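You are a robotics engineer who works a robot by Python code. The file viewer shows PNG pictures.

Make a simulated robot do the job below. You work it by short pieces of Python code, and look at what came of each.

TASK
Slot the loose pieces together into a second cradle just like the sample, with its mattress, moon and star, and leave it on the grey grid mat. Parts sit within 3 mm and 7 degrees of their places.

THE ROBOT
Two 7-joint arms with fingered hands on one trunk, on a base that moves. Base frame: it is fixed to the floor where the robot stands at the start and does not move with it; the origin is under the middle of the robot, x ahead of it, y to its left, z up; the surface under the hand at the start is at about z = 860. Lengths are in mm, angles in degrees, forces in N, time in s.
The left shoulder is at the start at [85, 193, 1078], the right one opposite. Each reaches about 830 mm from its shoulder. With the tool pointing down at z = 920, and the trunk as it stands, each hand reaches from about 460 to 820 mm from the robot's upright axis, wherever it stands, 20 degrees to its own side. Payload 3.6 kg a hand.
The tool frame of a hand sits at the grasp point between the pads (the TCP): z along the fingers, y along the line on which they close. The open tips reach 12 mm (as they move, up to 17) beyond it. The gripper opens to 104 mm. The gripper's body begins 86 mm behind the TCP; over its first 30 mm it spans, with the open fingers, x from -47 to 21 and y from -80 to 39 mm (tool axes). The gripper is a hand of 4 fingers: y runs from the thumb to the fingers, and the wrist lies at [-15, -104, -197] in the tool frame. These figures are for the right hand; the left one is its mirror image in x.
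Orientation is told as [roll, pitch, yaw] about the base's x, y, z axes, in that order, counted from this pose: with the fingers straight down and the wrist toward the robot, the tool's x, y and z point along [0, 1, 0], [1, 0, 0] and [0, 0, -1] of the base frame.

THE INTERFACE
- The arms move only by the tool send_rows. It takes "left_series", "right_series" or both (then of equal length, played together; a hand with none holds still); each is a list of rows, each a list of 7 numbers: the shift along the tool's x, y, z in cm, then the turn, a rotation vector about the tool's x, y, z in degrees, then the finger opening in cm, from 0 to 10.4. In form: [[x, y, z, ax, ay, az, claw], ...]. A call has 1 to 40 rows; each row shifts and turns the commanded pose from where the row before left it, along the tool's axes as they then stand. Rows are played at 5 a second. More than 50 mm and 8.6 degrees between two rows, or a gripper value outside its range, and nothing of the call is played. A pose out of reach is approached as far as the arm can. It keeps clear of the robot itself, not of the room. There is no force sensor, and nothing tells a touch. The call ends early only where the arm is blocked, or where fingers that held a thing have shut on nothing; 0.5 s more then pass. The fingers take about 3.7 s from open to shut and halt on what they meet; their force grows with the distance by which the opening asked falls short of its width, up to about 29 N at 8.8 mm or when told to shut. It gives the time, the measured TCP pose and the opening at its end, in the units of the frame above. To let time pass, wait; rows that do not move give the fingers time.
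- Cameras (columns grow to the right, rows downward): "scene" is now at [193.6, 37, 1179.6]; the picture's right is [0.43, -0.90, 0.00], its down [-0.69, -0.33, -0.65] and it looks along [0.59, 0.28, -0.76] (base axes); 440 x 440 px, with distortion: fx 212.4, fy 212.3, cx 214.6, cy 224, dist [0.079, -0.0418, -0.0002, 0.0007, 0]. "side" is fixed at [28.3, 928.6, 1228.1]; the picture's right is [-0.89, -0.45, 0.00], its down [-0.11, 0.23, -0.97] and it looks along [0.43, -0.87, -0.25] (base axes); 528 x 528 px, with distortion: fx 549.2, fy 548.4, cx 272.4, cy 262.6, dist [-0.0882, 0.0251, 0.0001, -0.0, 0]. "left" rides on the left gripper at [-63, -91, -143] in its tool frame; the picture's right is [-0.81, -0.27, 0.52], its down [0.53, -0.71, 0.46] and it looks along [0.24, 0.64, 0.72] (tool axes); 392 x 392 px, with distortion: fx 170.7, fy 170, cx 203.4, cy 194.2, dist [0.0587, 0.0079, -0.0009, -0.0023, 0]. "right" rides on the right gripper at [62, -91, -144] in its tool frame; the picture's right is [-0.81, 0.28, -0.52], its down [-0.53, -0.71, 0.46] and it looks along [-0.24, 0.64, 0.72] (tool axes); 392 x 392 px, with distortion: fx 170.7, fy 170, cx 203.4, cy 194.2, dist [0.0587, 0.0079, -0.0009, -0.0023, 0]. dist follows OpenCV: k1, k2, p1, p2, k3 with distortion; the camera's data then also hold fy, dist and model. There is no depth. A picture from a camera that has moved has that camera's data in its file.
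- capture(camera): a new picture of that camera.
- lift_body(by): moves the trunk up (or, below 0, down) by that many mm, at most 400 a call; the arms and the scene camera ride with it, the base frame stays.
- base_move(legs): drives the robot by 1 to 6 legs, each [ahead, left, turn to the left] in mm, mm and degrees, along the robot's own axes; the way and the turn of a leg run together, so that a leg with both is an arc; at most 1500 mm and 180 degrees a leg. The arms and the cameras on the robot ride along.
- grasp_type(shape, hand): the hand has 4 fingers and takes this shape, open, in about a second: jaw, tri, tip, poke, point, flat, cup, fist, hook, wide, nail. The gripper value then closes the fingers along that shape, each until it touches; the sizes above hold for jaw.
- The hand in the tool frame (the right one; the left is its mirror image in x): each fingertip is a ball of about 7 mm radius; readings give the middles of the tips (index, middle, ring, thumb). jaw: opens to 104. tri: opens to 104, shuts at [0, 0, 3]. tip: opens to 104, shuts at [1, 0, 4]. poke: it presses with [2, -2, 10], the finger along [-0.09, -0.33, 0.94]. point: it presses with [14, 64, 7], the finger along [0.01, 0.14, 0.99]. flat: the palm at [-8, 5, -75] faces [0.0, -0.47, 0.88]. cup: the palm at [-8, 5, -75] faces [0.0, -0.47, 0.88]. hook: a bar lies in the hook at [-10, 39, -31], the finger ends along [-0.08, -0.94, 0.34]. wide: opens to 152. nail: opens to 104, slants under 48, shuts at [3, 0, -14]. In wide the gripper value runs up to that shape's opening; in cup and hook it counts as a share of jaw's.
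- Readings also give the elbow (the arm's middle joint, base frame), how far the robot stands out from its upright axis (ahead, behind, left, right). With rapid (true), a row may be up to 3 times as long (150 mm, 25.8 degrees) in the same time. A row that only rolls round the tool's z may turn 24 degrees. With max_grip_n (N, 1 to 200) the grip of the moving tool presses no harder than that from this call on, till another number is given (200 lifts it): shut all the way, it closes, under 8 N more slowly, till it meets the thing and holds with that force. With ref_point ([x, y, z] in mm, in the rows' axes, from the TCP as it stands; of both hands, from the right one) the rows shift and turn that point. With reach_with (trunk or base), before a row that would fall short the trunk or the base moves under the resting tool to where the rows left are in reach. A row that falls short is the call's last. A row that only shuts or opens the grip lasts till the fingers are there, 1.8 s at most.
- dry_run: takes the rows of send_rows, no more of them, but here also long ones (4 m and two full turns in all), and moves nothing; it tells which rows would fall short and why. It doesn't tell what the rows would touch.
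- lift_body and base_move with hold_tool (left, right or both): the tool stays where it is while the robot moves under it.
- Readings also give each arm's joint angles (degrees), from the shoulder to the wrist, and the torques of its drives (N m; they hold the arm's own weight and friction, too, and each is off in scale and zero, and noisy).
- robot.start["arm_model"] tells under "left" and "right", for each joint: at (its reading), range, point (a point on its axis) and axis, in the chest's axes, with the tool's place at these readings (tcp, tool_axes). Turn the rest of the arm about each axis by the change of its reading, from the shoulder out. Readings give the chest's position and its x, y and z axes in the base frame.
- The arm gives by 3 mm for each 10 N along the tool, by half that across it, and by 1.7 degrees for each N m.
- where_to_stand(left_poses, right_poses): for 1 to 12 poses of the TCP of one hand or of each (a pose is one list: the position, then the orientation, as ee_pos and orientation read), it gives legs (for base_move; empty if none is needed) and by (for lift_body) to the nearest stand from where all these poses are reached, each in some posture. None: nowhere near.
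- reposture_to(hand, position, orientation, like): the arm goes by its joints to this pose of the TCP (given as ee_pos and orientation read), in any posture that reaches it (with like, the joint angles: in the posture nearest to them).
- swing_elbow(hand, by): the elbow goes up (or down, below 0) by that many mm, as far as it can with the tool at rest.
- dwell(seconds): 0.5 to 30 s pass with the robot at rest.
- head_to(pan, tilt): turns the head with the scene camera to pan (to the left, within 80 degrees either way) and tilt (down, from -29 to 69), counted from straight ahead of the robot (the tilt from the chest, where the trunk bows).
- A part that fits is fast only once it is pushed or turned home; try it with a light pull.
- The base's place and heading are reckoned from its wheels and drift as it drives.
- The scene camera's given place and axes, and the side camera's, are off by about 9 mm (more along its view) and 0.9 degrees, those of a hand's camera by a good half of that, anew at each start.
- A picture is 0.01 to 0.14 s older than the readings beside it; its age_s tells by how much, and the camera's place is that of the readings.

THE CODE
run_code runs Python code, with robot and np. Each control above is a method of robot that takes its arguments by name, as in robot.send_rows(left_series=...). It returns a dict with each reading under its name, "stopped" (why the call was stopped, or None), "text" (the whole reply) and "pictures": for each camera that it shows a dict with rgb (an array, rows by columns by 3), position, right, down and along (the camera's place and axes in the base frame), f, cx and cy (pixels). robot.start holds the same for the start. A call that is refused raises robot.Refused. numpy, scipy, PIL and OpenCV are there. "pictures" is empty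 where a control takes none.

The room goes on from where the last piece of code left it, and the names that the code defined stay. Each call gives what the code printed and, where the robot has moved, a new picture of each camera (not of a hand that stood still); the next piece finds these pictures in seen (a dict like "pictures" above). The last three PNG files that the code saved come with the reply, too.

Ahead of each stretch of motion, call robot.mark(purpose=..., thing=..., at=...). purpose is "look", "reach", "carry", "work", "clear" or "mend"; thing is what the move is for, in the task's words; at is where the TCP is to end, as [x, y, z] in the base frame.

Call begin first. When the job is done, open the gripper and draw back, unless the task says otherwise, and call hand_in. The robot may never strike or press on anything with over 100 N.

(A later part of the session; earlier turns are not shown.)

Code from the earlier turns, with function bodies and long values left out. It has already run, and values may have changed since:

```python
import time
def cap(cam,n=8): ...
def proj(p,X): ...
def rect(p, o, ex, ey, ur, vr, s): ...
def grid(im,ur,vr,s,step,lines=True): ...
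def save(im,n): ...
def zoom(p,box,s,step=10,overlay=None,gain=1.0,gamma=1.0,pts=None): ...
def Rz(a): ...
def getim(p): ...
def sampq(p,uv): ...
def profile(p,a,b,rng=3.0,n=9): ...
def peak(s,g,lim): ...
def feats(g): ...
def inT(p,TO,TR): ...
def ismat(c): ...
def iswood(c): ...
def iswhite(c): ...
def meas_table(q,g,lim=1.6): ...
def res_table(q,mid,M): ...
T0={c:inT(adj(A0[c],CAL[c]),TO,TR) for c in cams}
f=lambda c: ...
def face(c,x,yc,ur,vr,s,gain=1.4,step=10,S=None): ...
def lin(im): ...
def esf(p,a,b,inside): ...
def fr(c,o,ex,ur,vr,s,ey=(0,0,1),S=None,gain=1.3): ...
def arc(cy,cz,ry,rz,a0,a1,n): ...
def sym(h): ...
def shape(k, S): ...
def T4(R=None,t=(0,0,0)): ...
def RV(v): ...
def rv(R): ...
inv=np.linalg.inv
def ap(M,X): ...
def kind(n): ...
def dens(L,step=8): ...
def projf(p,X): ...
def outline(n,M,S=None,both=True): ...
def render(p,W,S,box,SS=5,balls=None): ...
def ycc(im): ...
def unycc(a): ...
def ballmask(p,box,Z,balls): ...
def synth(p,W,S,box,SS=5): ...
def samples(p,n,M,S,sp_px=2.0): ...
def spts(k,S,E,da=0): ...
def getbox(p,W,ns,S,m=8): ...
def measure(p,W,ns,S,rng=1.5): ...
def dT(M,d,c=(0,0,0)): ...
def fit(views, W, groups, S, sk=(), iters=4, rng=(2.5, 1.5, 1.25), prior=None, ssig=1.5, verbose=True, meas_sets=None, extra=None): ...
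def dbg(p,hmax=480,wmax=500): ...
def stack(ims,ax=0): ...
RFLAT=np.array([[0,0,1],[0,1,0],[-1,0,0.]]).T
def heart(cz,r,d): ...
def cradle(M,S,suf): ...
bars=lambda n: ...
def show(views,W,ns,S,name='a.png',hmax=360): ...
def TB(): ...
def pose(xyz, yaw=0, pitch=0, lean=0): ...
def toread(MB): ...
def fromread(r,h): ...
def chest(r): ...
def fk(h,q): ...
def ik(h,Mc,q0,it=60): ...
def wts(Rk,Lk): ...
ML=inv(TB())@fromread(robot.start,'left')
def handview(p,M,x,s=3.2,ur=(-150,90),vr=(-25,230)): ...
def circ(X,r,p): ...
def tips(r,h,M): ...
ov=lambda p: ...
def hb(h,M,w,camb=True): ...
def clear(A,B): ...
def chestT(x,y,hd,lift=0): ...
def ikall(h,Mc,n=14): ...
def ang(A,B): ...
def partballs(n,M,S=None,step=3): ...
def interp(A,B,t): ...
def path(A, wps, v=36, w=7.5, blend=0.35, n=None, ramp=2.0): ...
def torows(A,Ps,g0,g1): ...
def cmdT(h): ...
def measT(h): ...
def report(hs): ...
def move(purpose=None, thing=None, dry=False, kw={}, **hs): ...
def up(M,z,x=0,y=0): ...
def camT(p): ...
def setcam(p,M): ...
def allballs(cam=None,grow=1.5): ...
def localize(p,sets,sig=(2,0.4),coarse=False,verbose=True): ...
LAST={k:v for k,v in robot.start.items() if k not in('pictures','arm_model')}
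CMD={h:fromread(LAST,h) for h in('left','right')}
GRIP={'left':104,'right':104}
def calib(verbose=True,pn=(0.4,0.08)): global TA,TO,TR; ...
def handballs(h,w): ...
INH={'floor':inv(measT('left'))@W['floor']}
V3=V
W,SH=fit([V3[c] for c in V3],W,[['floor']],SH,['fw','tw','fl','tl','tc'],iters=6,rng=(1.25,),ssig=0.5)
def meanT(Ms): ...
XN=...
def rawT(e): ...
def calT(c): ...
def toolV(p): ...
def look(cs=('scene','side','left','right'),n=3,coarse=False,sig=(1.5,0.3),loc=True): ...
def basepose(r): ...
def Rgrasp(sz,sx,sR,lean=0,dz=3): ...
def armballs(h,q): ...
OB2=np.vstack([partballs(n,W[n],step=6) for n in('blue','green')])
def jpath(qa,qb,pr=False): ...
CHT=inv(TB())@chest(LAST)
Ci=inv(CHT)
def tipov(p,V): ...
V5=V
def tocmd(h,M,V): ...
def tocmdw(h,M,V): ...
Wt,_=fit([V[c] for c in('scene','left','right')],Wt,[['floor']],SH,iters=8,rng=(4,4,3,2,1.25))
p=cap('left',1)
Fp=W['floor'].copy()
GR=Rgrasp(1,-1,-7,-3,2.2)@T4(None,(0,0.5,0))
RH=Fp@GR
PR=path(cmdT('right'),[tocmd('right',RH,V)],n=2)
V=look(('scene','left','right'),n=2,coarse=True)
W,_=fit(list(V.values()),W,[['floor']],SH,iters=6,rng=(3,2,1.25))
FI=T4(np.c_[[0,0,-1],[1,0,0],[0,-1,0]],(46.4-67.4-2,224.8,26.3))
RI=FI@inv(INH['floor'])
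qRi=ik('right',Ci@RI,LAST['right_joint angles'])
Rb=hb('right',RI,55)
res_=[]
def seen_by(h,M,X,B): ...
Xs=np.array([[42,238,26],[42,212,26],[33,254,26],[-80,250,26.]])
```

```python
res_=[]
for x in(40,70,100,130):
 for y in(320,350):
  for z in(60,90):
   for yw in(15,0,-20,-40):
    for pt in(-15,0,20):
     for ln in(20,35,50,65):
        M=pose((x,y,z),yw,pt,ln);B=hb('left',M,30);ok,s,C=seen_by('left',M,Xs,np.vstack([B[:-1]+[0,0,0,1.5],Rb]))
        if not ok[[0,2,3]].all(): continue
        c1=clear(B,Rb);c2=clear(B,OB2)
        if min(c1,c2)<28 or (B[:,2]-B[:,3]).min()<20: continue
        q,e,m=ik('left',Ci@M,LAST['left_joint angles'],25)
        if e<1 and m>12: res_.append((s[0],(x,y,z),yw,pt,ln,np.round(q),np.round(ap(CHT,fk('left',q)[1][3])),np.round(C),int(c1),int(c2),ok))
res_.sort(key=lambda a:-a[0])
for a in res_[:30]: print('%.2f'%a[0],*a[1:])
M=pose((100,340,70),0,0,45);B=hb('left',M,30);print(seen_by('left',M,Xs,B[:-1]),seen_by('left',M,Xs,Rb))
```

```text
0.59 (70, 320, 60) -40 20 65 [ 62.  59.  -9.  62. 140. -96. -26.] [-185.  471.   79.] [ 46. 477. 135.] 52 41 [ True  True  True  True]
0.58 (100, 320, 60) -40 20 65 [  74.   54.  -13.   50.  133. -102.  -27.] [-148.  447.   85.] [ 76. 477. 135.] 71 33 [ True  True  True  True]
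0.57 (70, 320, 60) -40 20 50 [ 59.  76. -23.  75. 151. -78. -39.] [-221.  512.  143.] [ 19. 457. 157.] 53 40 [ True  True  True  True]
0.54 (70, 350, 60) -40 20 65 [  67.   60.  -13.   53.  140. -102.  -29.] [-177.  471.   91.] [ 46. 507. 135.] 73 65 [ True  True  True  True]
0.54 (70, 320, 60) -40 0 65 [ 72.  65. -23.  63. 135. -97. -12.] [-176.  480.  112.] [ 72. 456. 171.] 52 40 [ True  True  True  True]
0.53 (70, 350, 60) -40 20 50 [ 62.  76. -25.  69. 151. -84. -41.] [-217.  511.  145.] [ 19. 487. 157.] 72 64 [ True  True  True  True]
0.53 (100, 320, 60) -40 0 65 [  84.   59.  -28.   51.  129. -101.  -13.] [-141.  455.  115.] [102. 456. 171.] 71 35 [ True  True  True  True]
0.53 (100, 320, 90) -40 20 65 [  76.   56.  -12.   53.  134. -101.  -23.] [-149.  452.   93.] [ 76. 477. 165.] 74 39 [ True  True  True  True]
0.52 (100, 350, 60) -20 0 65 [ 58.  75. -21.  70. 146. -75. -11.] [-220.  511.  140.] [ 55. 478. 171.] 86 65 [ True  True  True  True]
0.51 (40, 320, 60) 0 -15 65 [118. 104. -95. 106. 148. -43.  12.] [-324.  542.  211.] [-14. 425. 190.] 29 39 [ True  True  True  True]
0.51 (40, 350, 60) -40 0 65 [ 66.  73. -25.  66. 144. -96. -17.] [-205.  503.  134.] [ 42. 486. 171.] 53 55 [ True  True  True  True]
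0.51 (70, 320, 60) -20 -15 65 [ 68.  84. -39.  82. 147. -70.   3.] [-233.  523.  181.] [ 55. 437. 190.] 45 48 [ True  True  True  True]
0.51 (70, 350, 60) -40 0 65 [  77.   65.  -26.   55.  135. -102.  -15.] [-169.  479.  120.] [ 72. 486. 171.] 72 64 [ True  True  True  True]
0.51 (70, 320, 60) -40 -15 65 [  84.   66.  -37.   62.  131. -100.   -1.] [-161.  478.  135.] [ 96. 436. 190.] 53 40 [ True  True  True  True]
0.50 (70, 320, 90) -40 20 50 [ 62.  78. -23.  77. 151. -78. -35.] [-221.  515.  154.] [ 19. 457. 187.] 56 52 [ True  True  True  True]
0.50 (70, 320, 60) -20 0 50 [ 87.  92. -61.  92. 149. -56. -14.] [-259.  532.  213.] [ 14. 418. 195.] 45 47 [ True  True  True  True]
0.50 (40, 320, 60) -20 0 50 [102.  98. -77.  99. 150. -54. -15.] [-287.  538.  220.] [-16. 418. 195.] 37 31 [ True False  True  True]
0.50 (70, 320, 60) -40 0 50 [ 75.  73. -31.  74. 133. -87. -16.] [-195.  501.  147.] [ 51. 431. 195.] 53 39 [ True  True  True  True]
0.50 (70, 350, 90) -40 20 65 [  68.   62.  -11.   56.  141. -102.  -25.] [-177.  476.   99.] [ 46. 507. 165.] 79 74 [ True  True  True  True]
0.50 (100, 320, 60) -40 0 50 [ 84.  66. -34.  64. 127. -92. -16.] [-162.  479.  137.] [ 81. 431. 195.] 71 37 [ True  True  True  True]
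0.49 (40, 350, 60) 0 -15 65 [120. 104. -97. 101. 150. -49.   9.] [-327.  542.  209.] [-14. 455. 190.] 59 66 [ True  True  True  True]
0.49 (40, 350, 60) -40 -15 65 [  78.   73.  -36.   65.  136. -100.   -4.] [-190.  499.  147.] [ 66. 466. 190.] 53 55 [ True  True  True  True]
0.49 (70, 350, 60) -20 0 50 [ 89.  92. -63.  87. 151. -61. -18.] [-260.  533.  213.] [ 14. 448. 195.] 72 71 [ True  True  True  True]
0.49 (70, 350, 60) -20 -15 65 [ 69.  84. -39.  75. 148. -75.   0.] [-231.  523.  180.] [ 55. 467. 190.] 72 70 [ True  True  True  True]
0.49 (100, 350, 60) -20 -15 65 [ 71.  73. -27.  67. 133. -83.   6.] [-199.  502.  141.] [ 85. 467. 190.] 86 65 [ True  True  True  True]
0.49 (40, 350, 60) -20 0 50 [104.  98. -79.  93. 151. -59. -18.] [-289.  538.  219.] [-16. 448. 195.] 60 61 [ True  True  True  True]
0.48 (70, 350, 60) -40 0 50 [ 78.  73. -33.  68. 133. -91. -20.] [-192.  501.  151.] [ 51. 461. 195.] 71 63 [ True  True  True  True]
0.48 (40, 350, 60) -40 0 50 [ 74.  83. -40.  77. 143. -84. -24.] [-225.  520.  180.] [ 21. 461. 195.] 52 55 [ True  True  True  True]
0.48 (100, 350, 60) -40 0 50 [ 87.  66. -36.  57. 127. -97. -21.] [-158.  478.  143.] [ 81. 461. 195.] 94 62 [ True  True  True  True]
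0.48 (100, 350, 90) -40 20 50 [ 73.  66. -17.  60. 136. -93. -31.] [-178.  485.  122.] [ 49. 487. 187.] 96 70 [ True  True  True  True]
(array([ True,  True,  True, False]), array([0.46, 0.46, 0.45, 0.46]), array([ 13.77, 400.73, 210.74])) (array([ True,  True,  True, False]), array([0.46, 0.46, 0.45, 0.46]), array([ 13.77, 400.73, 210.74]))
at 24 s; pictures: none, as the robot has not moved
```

```python
LW=pose((70,335,70),-15,0,48);L_0=cmdT('left');R_0=cmdT('right')
La=L_0@T4(None,(5,-4,-65))
PL=[L_0@T4(None,(0,-1,0)),L_0@T4(None,(0,-3,0)),L_0@T4(None,(0,-4,0))]+path(L_0@T4(None,(0,-4,0)),[La,T4(interp(La,LW,0.8)[:3,:3],(75,320,175)),LW],v=[22,36,30])
Rapp=up(RI,18,-14)
PR=[R_0]*9+path(R_0,[T4(interp(R_0,Rapp,0.7)[:3,:3],(-25,170,105)),Rapp],blend=0.5)
N=max(len(PL),len(PR))
for i in range(N):
    A=PL[min(i,len(PL)-1)];B=PR[min(i,len(PR)-1)];a=hb('left',A,30);b=hb('right',B,55);f=partballs('floor',B@INH['floor'],step=6)
    print(i,A[:3,3],B[:3,3],[int(clear(x,y)) for x,y in((a,b),(a,f),(a,OB2),(b,OB2),(f,OB2))],int(f[:,2].min()))
move(dry=True,right=(PR,44),left=(PL,30));
```

```text
0 [ 91.37 105.82 134.12] [ 74.88  82.63 116.54] [19, 8, 66, 49, 69] 70
1 [ 89.5  106.05 134.81] [ 74.88  82.63 116.54] [19, 10, 66, 49, 69] 70
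2 [ 88.57 106.16 135.16] [ 74.88  82.63 116.54] [19, 11, 67, 49, 69] 70
3 [ 90.51 108.48 139.63] [ 74.88  82.63 116.54] [21, 11, 67, 49, 69] 70
4 [ 96.33 115.44 153.06] [ 74.88  82.63 116.54] [27, 11, 71, 49, 69] 70
5 [104.09 124.72 170.94] [ 74.88  82.63 116.54] [41, 15, 77, 49, 69] 70
6 [108.12 140.44 183.61] [ 74.88  82.63 116.54] [60, 27, 78, 49, 69] 70
7 [105.22 168.12 186.56] [ 74.88  82.63 116.54] [75, 40, 69, 49, 69] 70
8 [ 98.36 202.65 183.95] [ 74.88  82.63 116.54] [89, 61, 62, 49, 69] 70
9 [ 91.48 237.22 181.31] [ 71.91  85.23 116.19] [107, 88, 66, 47, 67] 69
10 [ 84.6  271.79 178.68] [ 62.99  93.03 115.16] [124, 112, 80, 44, 61] 68
11 [ 78.53 301.83 172.1 ] [ 51.1  103.43 113.79] [136, 131, 93, 39, 54] 67
12 [ 74.63 319.92 155.11] [ 39.21 113.83 112.42] [139, 137, 96, 36, 48] 67
13 [ 72.77 326.68 128.25] [ 27.32 124.23 111.04] [132, 135, 82, 33, 45] 67
14 [ 71.39 330.84  99.12] [ 15.43 134.64 109.67] [128, 132, 67, 35, 41] 69
15 [ 70.35 333.96  77.28] [  3.54 145.04 108.3 ] [130, 134, 62, 36, 38] 72
16 [ 70. 335.  70.] [ -8.12 155.55 106.58] [128, 133, 61, 40, 37] 74
17 [ 70. 335.  70.] [-17.44 167.25 101.38] [120, 127, 61, 43, 34] 74
18 [ 70. 335.  70.] [-23.88 180.39  91.92] [109, 116, 61, 44, 26] 71
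19 [ 70. 335.  70.] [-27.46 194.96  78.21] [94, 103, 61, 43, 14] 63
20 [ 70. 335.  70.] [-29.1  210.52  61.6 ] [78, 91, 61, 41, 12] 54
21 [ 70. 335.  70.] [-30.28 222.2   49.08] [67, 84, 61, 37, 13] 46
22 [ 70. 335.  70.] [-30.67 226.1   44.9 ] [63, 82, 61, 36, 14] 44
DRY 23 rows: every row is in reach
left fingertips at the last pose, as now bent (base frame): [[429.0, 511.0, 942.0], [431.0, 523.0, 928.0], [432.0, 538.0, 918.0], [417.0, 518.0, 937.0]]
right fingertips at the last pose, as now bent (base frame): [[338.0, 426.0, 908.0], [355.0, 428.0, 907.0], [371.0, 433.0, 909.0], [359.0, 361.0, 913.0]]
at 24 s; pictures: scene, side
```

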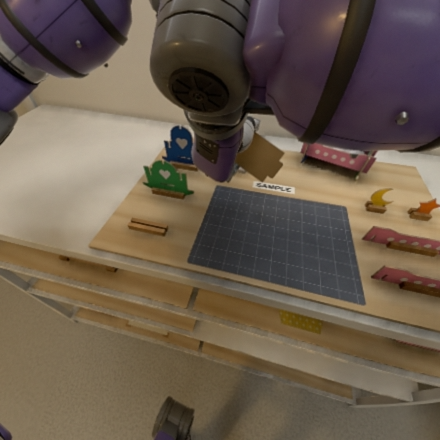

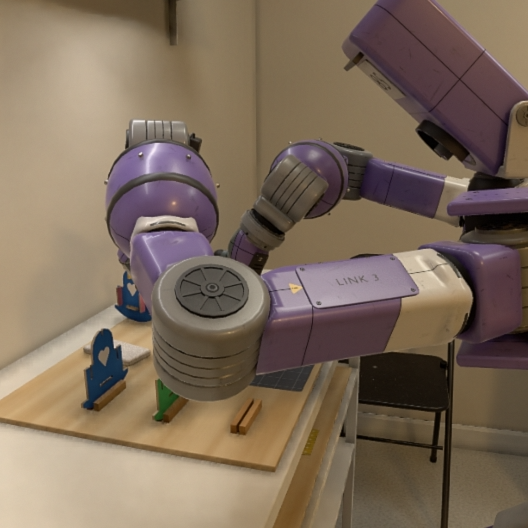

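```python
move('carry','floor plate of the cradle',right=([R_0]+PR,44),left=([L_0]+PL,[0]+[30]*len(PL)))
print(LAST['right_fingertips'],LAST['chest position'])
W['floor']=measT('right')@INH['floor']
V=look(n=3,coarse=True)
W,_=fit(list(V.values()),W,[['floor']],SH,iters=8,rng=(4,4,3,2,1.25))
INH['floor']=inv(toolV(V['right']))@W['floor'];print(INH['floor'])
print(ap(inv(W['floor']),tips(LAST,'right',toolV(V['right']))))
def views(V,ns,name='a.png',m=14,size=740,gain=1.4,ov=True,Wx=None):
    Wx=Wx or W;ims=[]
    for c,p in V.items():
        b=getbox(p,Wx,ns,SH,m)
        if b is None: continue
        s=size/max(b[2]-b[0],b[3]-b[1]);ims.append(zoom(p,b,s,10,overlay=[(o,(0,255,255,130)) for n in ns for o in outline(n,Wx[n])] if ov else None,gain=gain))
    save(stack([stack(ims[i:i+2],1) for i in range(0,len(ims),2)]),name)
views(V,['floor','green'])
```

```text
rows 24 t 25.4 stopped stopped in row 7 (right hand): the held thing left the tool; the commanded pose is now the measured one
right at [ 75.7   83.88 116.88] meas-cmd [ 106.37 -142.22   71.97] [-45.2  -56.07  52.25] grip 41.5 q [136.   2. -89. 104.  65. -86. -63.]
left at [ 96.75 119.9  159.58] meas-cmd [  26.75 -215.1    89.58] [27.56 15.21  3.93] grip 31.2 q [120.  51. -56.  99.  90. -95.  63.]
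time: 25.4
left_ee_pos: [496.3, 313.2, 1028.3]
left_orientation: [-23.5, 20.4, 4.2]
left_grip_width: 31.2
left_shape: jaw
left_fingertips: [[-7.5, 22.9, 3.4], [11.3, 22.0, 3.6], [27.0, 22.6, 0.3], [-0.3, -24.3, 2.8]]
left_joint angles: [119.7, 51.2, -56.0, 99.3, 89.8, -94.6, 62.8]
left_joint torques: [14.58, -0.01, 6.42, 0.29, -0.03, 0.3, -0.04]
left_elbow: [266.2, 565.3, 1079.8]
right_ee_pos: [482.3, 273.9, 985.6]
right_orientation: [-43.5, 64.6, 131.8]
right_grip_width: 41.5
right_shape: jaw
right_fingertips: [[6.4, 29.5, 4.0], [-11.2, 29.2, 3.8], [-27.4, 30.2, 1.3], [0.2, -29.5, 2.7]]
right_joint angles: [136.3, 1.8, -88.9, 103.7, 64.9, -86.4, -63.3]
right_joint torques: [8.87, 1.25, 4.35, -0.27, -0.86, 0.14, -0.01]
right_elbow: [358.2, -28.4, 1144.3]
left joints allow a turn about the tool's z of: [120.0, -100.0]
right joints allow a turn about the tool's z of: [220.0, -70.0]
trunk travel left (down, up): [-309.0, 227.0]
robot x, y, heading: [-36.4, 145.7, 0.4]
stands out: [595.0, 283.0, 498.0, 260.0]
chest position: [34.4, 145.3, 1089.4]
chest axes: [[0.831, 0.0024, -0.5562], [-0.0029, 1.0, 0.0], [0.5562, 0.0016, 0.831]]
head pan, tilt: [25.6, 49.6]
stopped in row 7 (right hand): the held thing left the tool; the commanded pose is now the measured one
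Traceback (most recent call last):
  File "code42", line 2, in <module>
    move('carry','floor plate of the cradle',right=([R_0]+PR,44),left=([L_0]+PL,[0]+[30]*len(PL)))
    ~~~~^^^^^^^^^^^^^^^^^^^^^^^^^^^^^^^^^^^^^^^^^^^^^^^^^^^^^^^^^^^^^^^^^^^^^^^^^^^^^^^^^^^^^^^^^^
RuntimeError: stopped
at 25 s; pictures: scene, right, left, side
```

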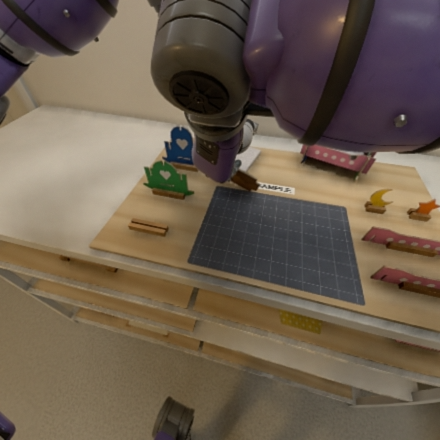

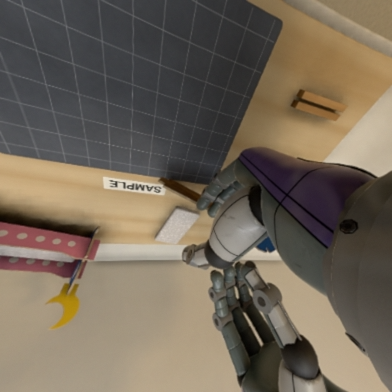

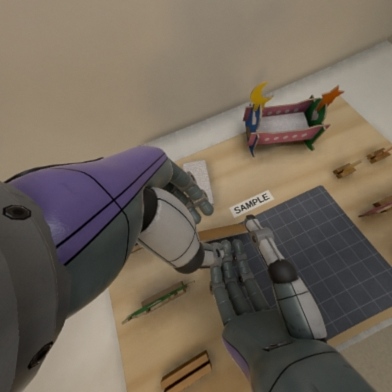

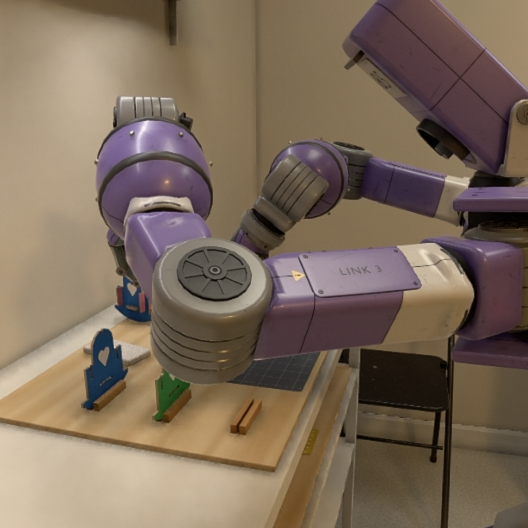

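```python
for h in CMD: CMD[h]=fromread(LAST,h)
W['floor']=T4(RFLAT,(0,0,-50))
time.sleep(3)
V=look(n=2,coarse=True)
ur=(-250,100);vr=(-50,280)
f=lambda c:grid(rect(V[c],(0,0,3),(0,-1,0),(1,0,0),ur,vr,2),ur,vr,2,50,True)
save(np.vstack([np.hstack([f('scene'),f('side')]),np.hstack([f('left'),f('right')])]),'a.png')
save(np.hstack([zoom(V['scene'],(140,120,340,300),3.7,20,gain=1.2),zoom(V['right'],(80,90,280,270),3.7,20,gain=1.2)]),'b.png')
```

```text
loc scene 202 1290 d [-0.21 -0.09  0.13 -0.    0.06  0.01] sd [0.12 0.14 0.08 0.02 0.02 0.01] med 0.21
 loc left 114 1434 d [-0.49 -0.46 -0.04  0.09  0.07  0.01] sd [0.09 0.11 0.06 0.01 0.02 0.01] med 0.18
   tool by sight [ 97.48 119.86 159.83] - cmd [ 0.73 -0.04  0.25] [-0.09 -0.05 -0.04]
 loc right 146 879 d [ 0.96 -1.77  0.4   0.13 -0.05  0.03] sd [0.07 0.08 0.04 0.02 0.02 0.01] med 0.19
   tool by sight [ 74.13  84.49 115.21] - cmd [-1.57  0.61 -1.67] [-0.06  0.12 -0.03]
at 25 s; pictures: a.png, b.png
```

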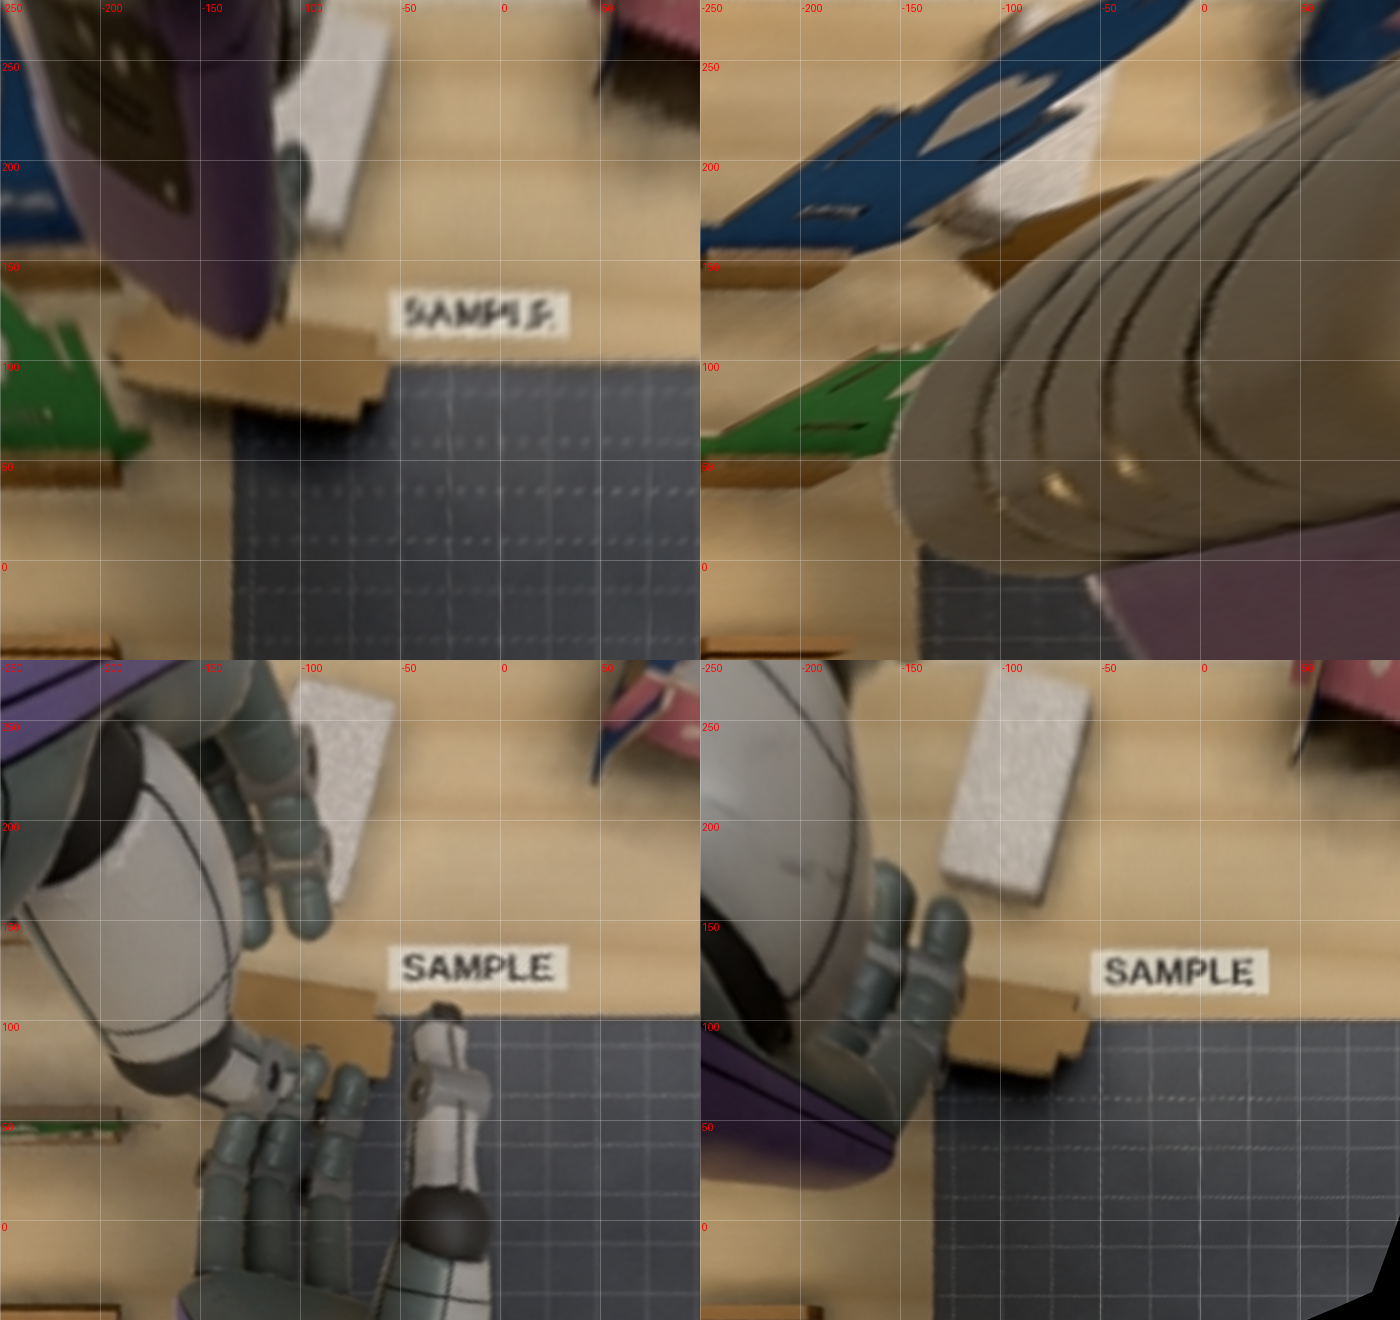

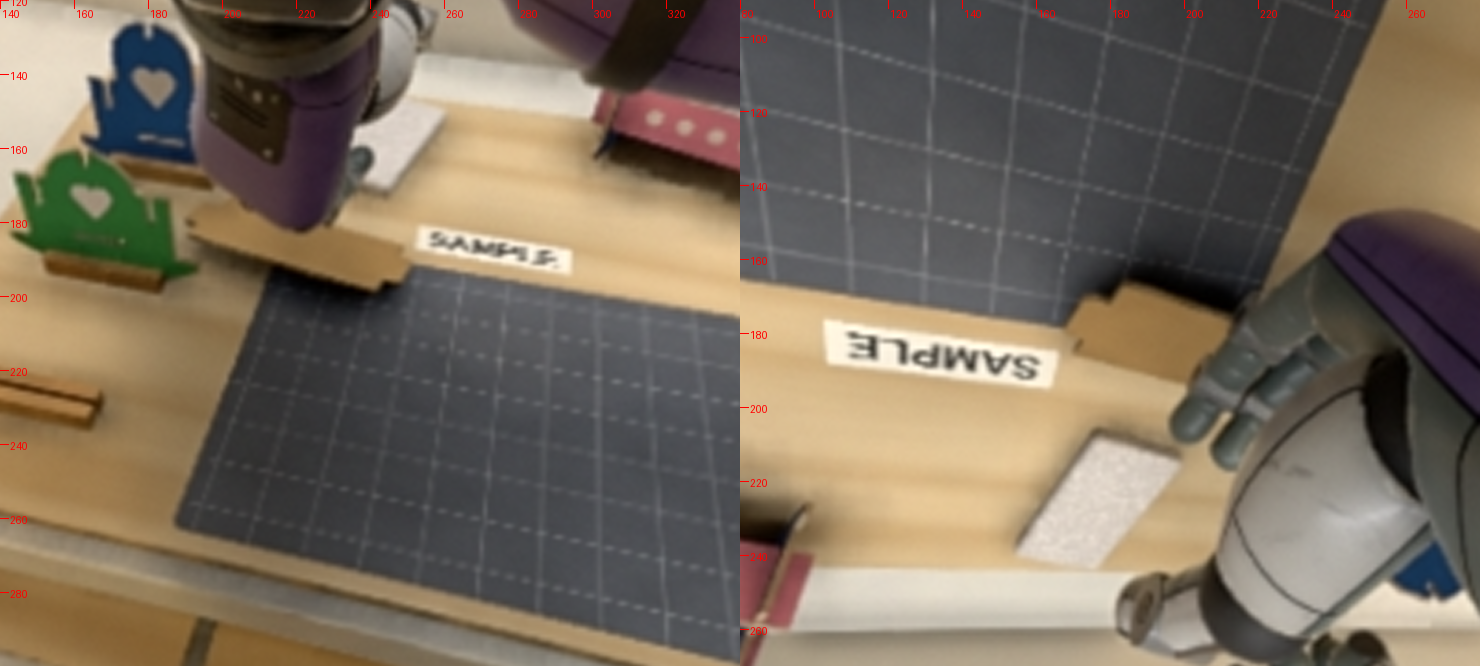

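```python
for h in CMD: CMD[h]=TB()@toolV(V[h])
c=clear(hb('left',cmdT('left'),31),hb('right',cmdT('right'),104));print(c)
if c>12:
    robot.mark(purpose='mend',thing='floor plate of the cradle',at=[float(x) for x in ap(TB(),[92,127,10])])
    r=robot.grasp_type(shape='nail',hand='right');LAST.update({k:v for k,v in r.items() if k!='pictures'});print(r['text']);GRIP['right']=104
    V=look(n=2,coarse=True)
    save(np.vstack([np.hstack([f_ for f_ in [grid(rect(V[c],(0,0,3),(0,-1,0),(1,0,0),ur,vr,2),ur,vr,2,50,True) for c in cs]]) for cs in(('scene','side'),('left','right'))]),'a.png')
```

```text
35.15857014586818
time: 26.4
left_ee_pos: [496.3, 313.2, 1028.3]
left_orientation: [-23.5, 20.4, 4.1]
left_grip_width: 30.4
left_shape: jaw
left_fingertips: [[-5.9, 22.4, 4.0], [11.3, 22.0, 3.6], [27.0, 22.6, 0.3], [-0.3, -23.3, 3.2]]
left_joint angles: [119.7, 51.2, -55.9, 99.3, 89.8, -94.7, 62.8]
left_joint torques: [14.65, 0.72, 6.27, 0.26, -0.13, 0.41, 0.01]
left_elbow: [266.2, 565.3, 1079.8]
right_ee_pos: [482.2, 273.9, 985.4]
right_orientation: [-43.5, 64.6, 131.8]
right_grip_width: 91.6
right_shape: nail
right_fingertips: [[1.4, 57.9, 2.0], [-8.7, -2.8, -43.6], [-25.3, -7.2, -50.3], [-0.2, -58.5, 1.8]]
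right_joint angles: [136.3, 1.8, -88.9, 103.8, 64.9, -86.4, -63.3]
right_joint torques: [9.13, 1.51, 4.48, -0.22, -0.79, 0.07, -0.03]
right_elbow: [358.1, -28.9, 1147.7]
trunk travel left (down, up): [-309.0, 227.0]
robot x, y, heading: [-36.4, 145.7, 0.4]
stands out: [595.0, 283.0, 498.0, 260.0]
chest position: [34.7, 145.2, 1089.3]
chest axes: [[0.8309, 0.0024, -0.5565], [-0.0029, 1.0, 0.0], [0.5565, 0.0016, 0.8309]]
head pan, tilt: [25.6, 49.6]
 loc scene 206 1299 d [-0.04 -0.08  0.25  0.    0.06  0.02] sd [0.12 0.14 0.08 0.02 0.02 0.01] med 0.21
 loc left 110 1424 d [-0.35 -0.5  -0.21  0.08 -0.   -0.07] sd [0.09 0.11 0.06 0.01 0.01 0.01] med 0.19
   tool by sight [ 97.45 119.91 160.  ] - cmd [-0.03  0.05  0.17] [ 0.04 -0.01  0.01]
 loc right 147 887 d [ 1.04 -1.59  0.21  0.11 -0.06  0.02] sd [0.07 0.08 0.04 0.02 0.01 0.01] med 0.20
   tool by sight [ 74.06  84.54 115.33] - cmd [-0.07  0.05  0.12] [-0.   -0.02 -0.  ]
at 30 s; pictures: scene, right, side, a.png
```

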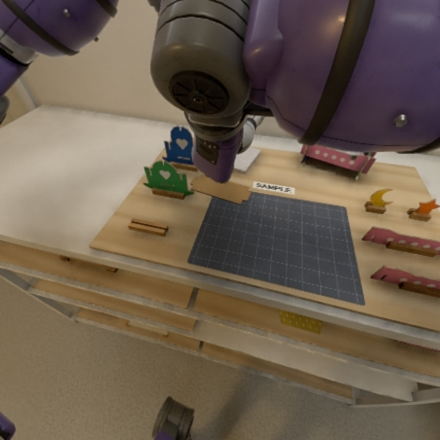

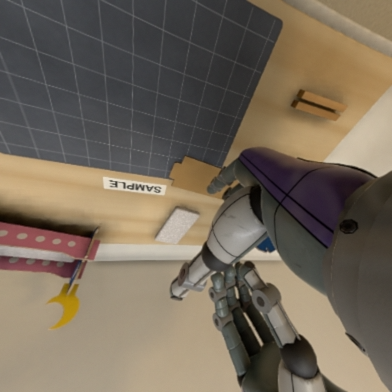

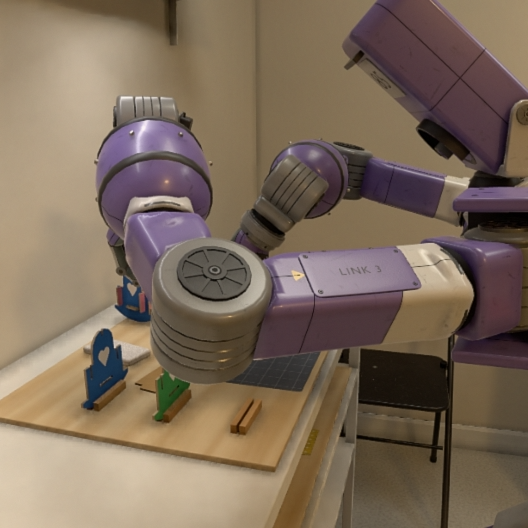

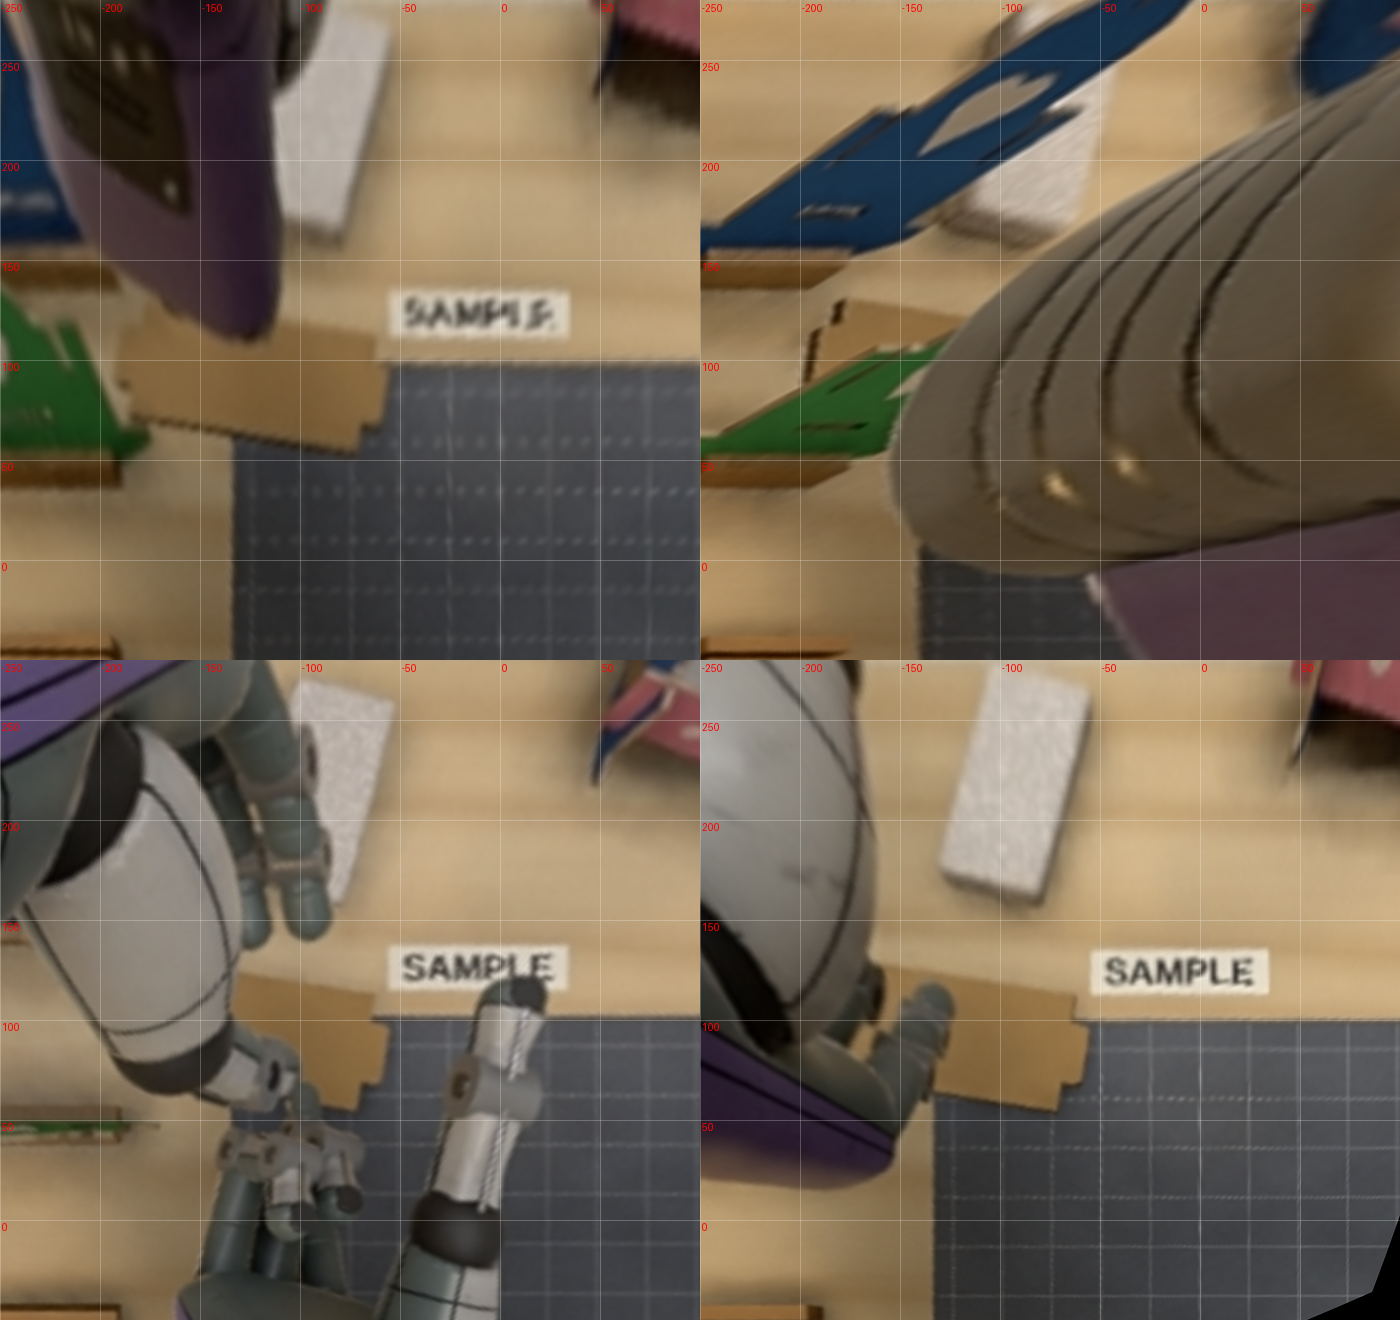

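```python
SHAPE={'left':'jaw','right':'nail'}
W['floor']=T4(Rz(-8)@RFLAT,(92,125.5,1.6))
W,_=fit(list(V.values()),W,[['floor']],SH,iters=6,rng=(3,2,1.25),prior={'floor':[5,5,.5,.3,.3,5]})
def yawof(v): return np.degrees(np.arctan2(v[1],v[0]))
yw=yawof(W['floor'][:3,1])-90;print(yw)
Rh=pose((*W['floor'][:2,3],45),yw)
L_0=cmdT('left');R_0=cmdT('right');La=L_0@T4(None,(3,0,-35))
PL=path(L_0,[La,T4(interp(La,LW,0.8)[:3,:3],(75,320,175)),LW],v=[22,36,30])
PR=[R_0]*4+path(R_0,[T4(interp(R_0,Rh,0.8)[:3,:3],(88,105,105)),Rh],blend=0.5)
ok=True
for i in range(max(len(PL),len(PR))):
    A=PL[min(i,len(PL)-1)];B=PR[min(i,len(PR)-1)];a=hb('left',A,30);b=hb('right',B,max(68,104-5*i))
    c=[int(clear(x,y)) for x,y in((a,b),(a,OB2),(b,OB2))];print(i,c,end=';');ok&=min(c)>15
r=move(dry=True,right=(PR,68),left=(PL,30))
def views(V,ns,name='a.png',m=14,size=740,gain=1.4,ov=True,Wx=None):
    Wx=Wx or W;ims=[]
    for c,p in V.items():
        b=getbox(p,Wx,ns,SH,m)
        if b is None: continue
        s=size/max(b[2]-b[0],b[3]-b[1]);ims.append(zoom(p,b,s,10,overlay=[(o,(0,255,255,130)) for n in ns for o in outline(n,Wx[n])] if ov else None,gain=gain))
    save(stack([stack(ims[i:i+2],1) for i in range(0,len(ims),2)]),name)
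def around(V,X,R,name='a.png',size=740,gain=1.4,ov=None):
    ims=[]
    for c,p in V.items():
        q=proj(p,np.array([X],float))[0]
        if q[0]<-100: continue
        r=R*p['f']/((np.array(X)-p['C'])@p['R'][:,2]);ims.append(zoom(p,(q[0]-r,q[1]-r*.8,q[0]+r,q[1]+r*.8),size/2/r,10,gain=gain,overlay=ov(p) if ov else None))
    save(stack([stack(ims[i:i+2],1) for i in range(0,len(ims),2)]),name)
if ok and 'every row is in reach' in r['text']:
    move('mend','floor plate of the cradle',right=(PR,68),left=(PL,30));print(LAST['right_fingertips'])
    V=look(coarse=True);calib(pn=(0.5,0.08))
    around(V,Rh[:3,3],80,ov=lambda p:tipov(p,V))
```

```text
views [('scene', 99, 0.05), ('side', 43, 0.09), ('left', 42, 0.07), ('right', 72, 0.05)] last step 0.07
   floor t [ 93.42 124.39   1.  ] rv [ -7.82 -89.86  -7.38] d [ 1.42 -1.11 -0.6  -0.28 -0.07 -1.68] sd [0.12 0.1  0.12 0.13 0.16 0.13]
-9.676826205871492
0 [37, 74, 37];1 [46, 79, 38];2 [65, 78, 39];3 [77, 66, 40];4 [90, 62, 41];5 [105, 69, 40];6 [122, 83, 41];7 [137, 94, 44];8 [141, 96, 43];9 [141, 81, 44];10 [146, 67, 46];11 [155, 62, 44];12 [157, 61, 43];13 [157, 61, 45];14 [159, 61, 48];15 [157, 61, 53];16 [156, 61, 58];17 [157, 61, 61];18 [159, 61, 60];19 [162, 61, 60];20 [165, 61, 61];21 [168, 61, 60];22 [170, 61, 57];23 [171, 61, 52];24 [172, 61, 47];25 [165, 61, 43];26 [158, 61, 38];27 [155, 61, 35];DRY 28 rows: every row is in reach
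left fingertips at the last pose, as now bent (base frame): [[452.0, 511.0, 941.0], [452.0, 522.0, 928.0], [453.0, 536.0, 919.0], [407.0, 519.0, 937.0]]
right fingertips at the last pose, as now bent (base frame): [[551.0, 318.0, 913.0], [490.0, 307.0, 962.0], [487.0, 291.0, 970.0], [434.0, 315.0, 913.0]]
rows 28 t 38.2 stopped None
right at [ 94.36 124.52  46.28] meas-cmd [0.95 0.13 1.28] [ 0.3  -0.05  0.08] grip 68.5 q [128.  -5. -88.  84.  57. -90.  88.]
left at [ 69.13 334.15  71.88] meas-cmd [-0.87 -0.85  1.88] [0.17 0.26 0.4 ] grip 30.4 q [ 85.  96. -58.  95. 148. -52. -11.]
[[-0.4, 41.0, 0.9], [-8.2, -2.8, -47.1], [-25.4, -7.2, -54.9], [-1.1, -42.8, 0.3]]
 loc scene 198 1168 d [ 0.05 -0.21  0.2  -0.01  0.03  0.02] sd [0.14 0.17 0.08 0.02 0.02 0.01] med 0.23
 loc left 117 1083 d [-1.07 -0.54  0.68  0.02  0.15  0.17] sd [0.08 0.09 0.07 0.01 0.01 0.01] med 0.20
   tool by sight [ 70.26 334.26  71.64] - cmd [ 0.26 -0.74  1.64] [0.15 0.19 0.2 ]
 loc right 70 902 d [0.73 1.1  0.82 0.12 0.14 0.08] sd [0.07 0.04 0.03 0.01 0.02 0.01] med 0.22
   tool by sight [ 94.48 122.98  45.88] - cmd [ 1.07 -1.42  0.88] [ 0.25 -0.24  0.02]
TB {0: array([423.29, 179.27, 868.6 ,  10.76]), 1: array([423.98, 177.52, 869.09,  10.75])} sd [0.31 0.24 0.33 0.04]
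scene [ 3.54  5.23 -4.21 -0.49  0.9   0.14] [0.47 0.43 0.52 0.06 0.06 0.06]
left [-5.65 -0.37  6.68 -0.19  0.38  0.07] [0.32 0.32 0.41 0.03 0.04 0.04]
right [ 4.2  -0.14 -2.25 -0.04  0.41  0.3 ] [0.26 0.25 0.41 0.04 0.04 0.04]
rms [('s', 0.3), ('l', 0.8), ('r', 0.7), ('l', 0.7), ('l', 0.4), ('l', 0.6), ('s', 0.3), ('l', 1.1), ('r', 0.6), ('r', 0.8), ('r', 1.4), ('l', 1.4), ('r', 1.0), ('r', 0.9), ('l', 0.7), ('l', 1.1), ('r', 1.2)]
at 38 s; pictures: scene, right, left, side, a.png
```

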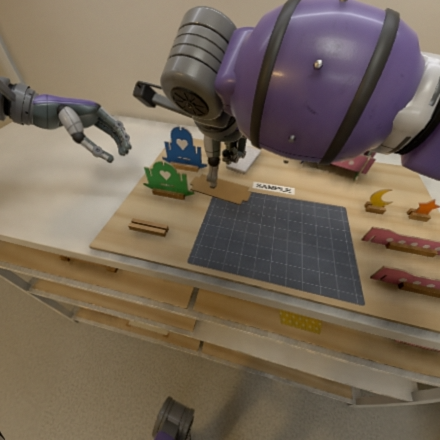

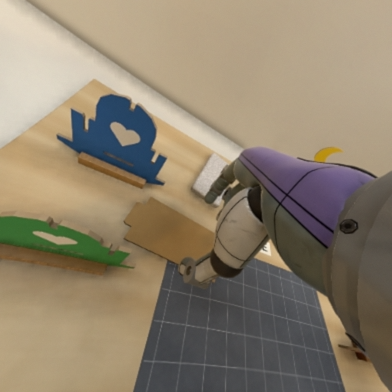

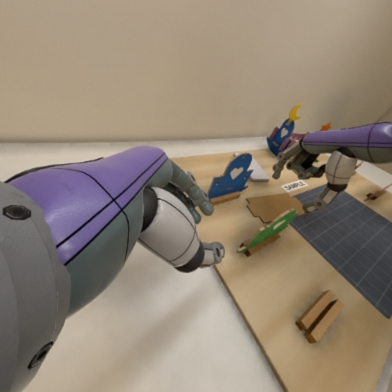

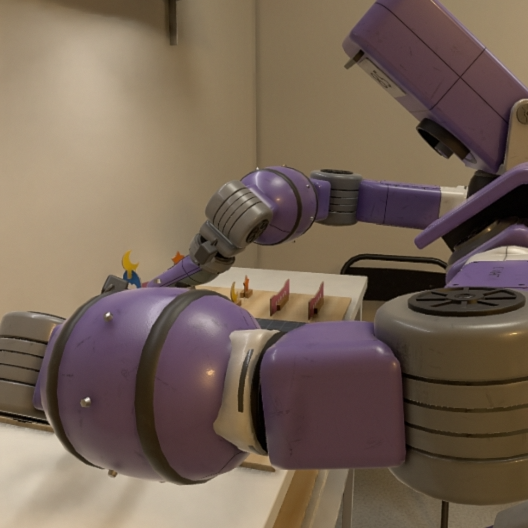

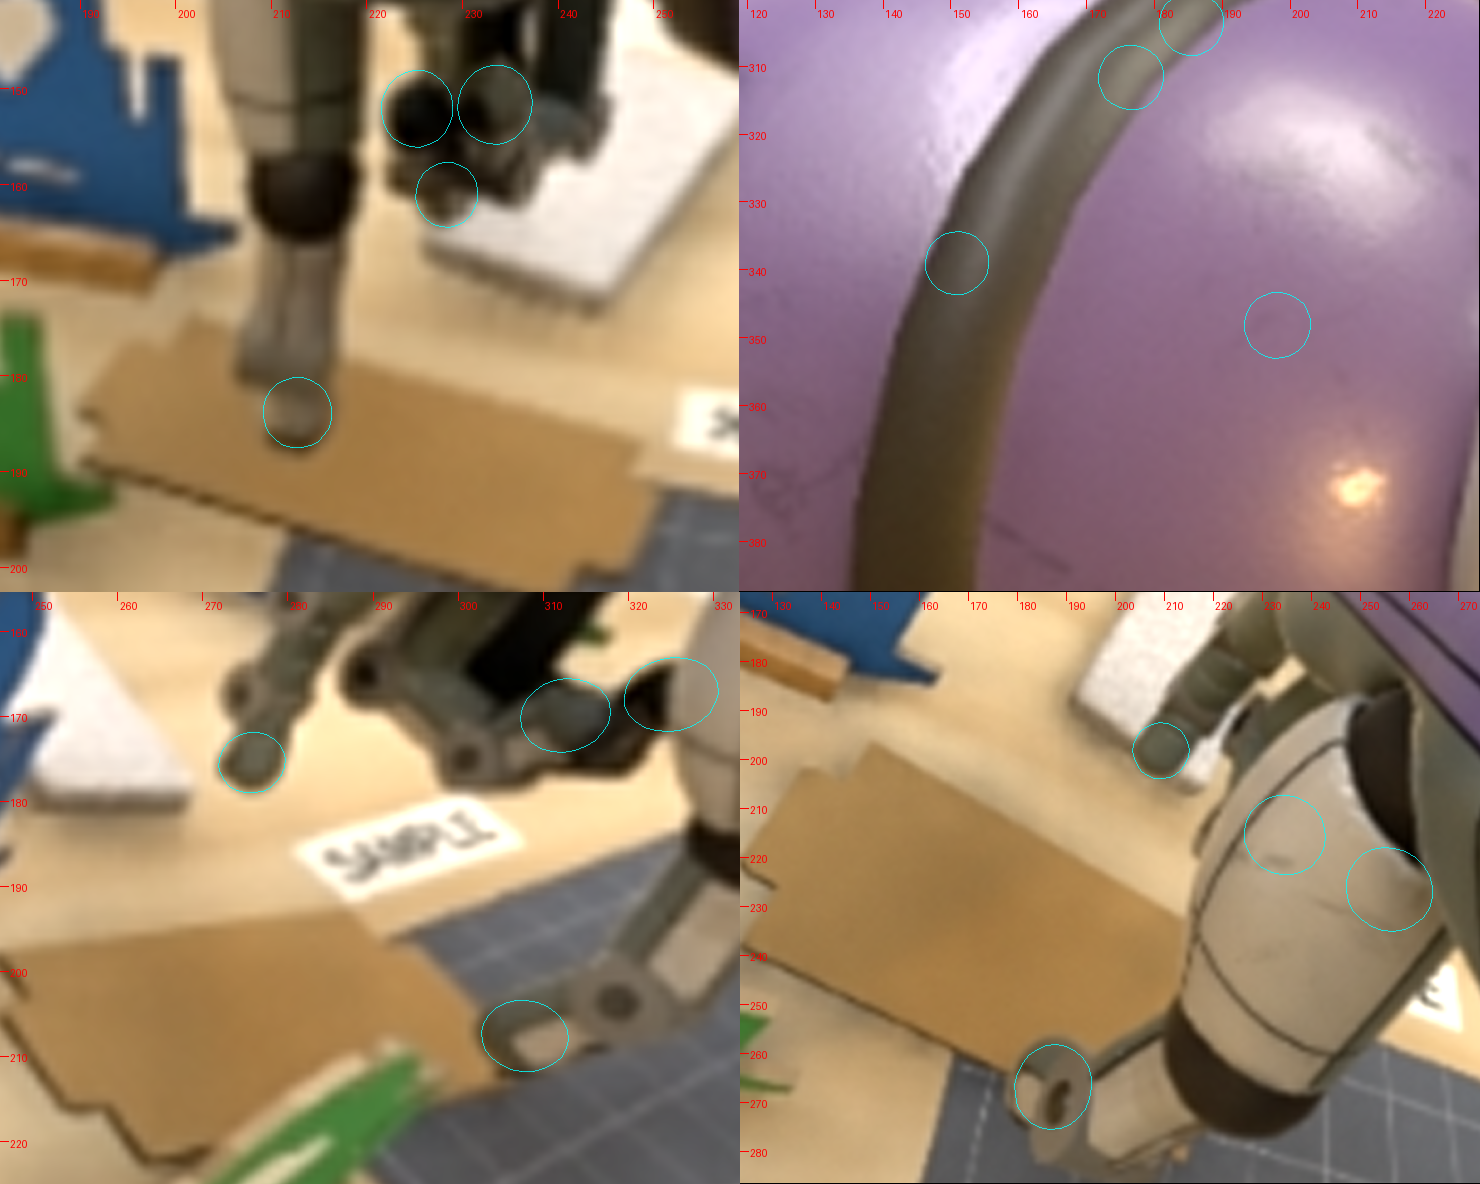

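```python
V6=V
MR=toolV(V['right'])
save(np.hstack([handview(V['left'],MR,0,5,(-75,75),(-25,100)),handview(T0['side'],ML,0,5,(-85,65),(-25,100))]),'a.png')
W,_=fit([V[c] for c in('scene','left','right')],W,[['floor']],SH,iters=4,prior={'floor':[5,5,.5,.3,.3,5]})
views({'right':V['right']},['green','blue'],'b.png',ov=False,size=1300,m=8)
```

```text
views [('scene', 108, 0.08), ('left', 81, 0.04), ('right', 130, 0.07)] last step 0.05
   floor t [ 93.27 124.92   1.27] rv [ -7.49 -89.99  -7.2 ] d [-0.15  0.52  0.27  0.09 -0.12  0.33] sd [0.1  0.1  0.13 0.13 0.15 0.11]
at 38 s; pictures: a.png, b.png
```

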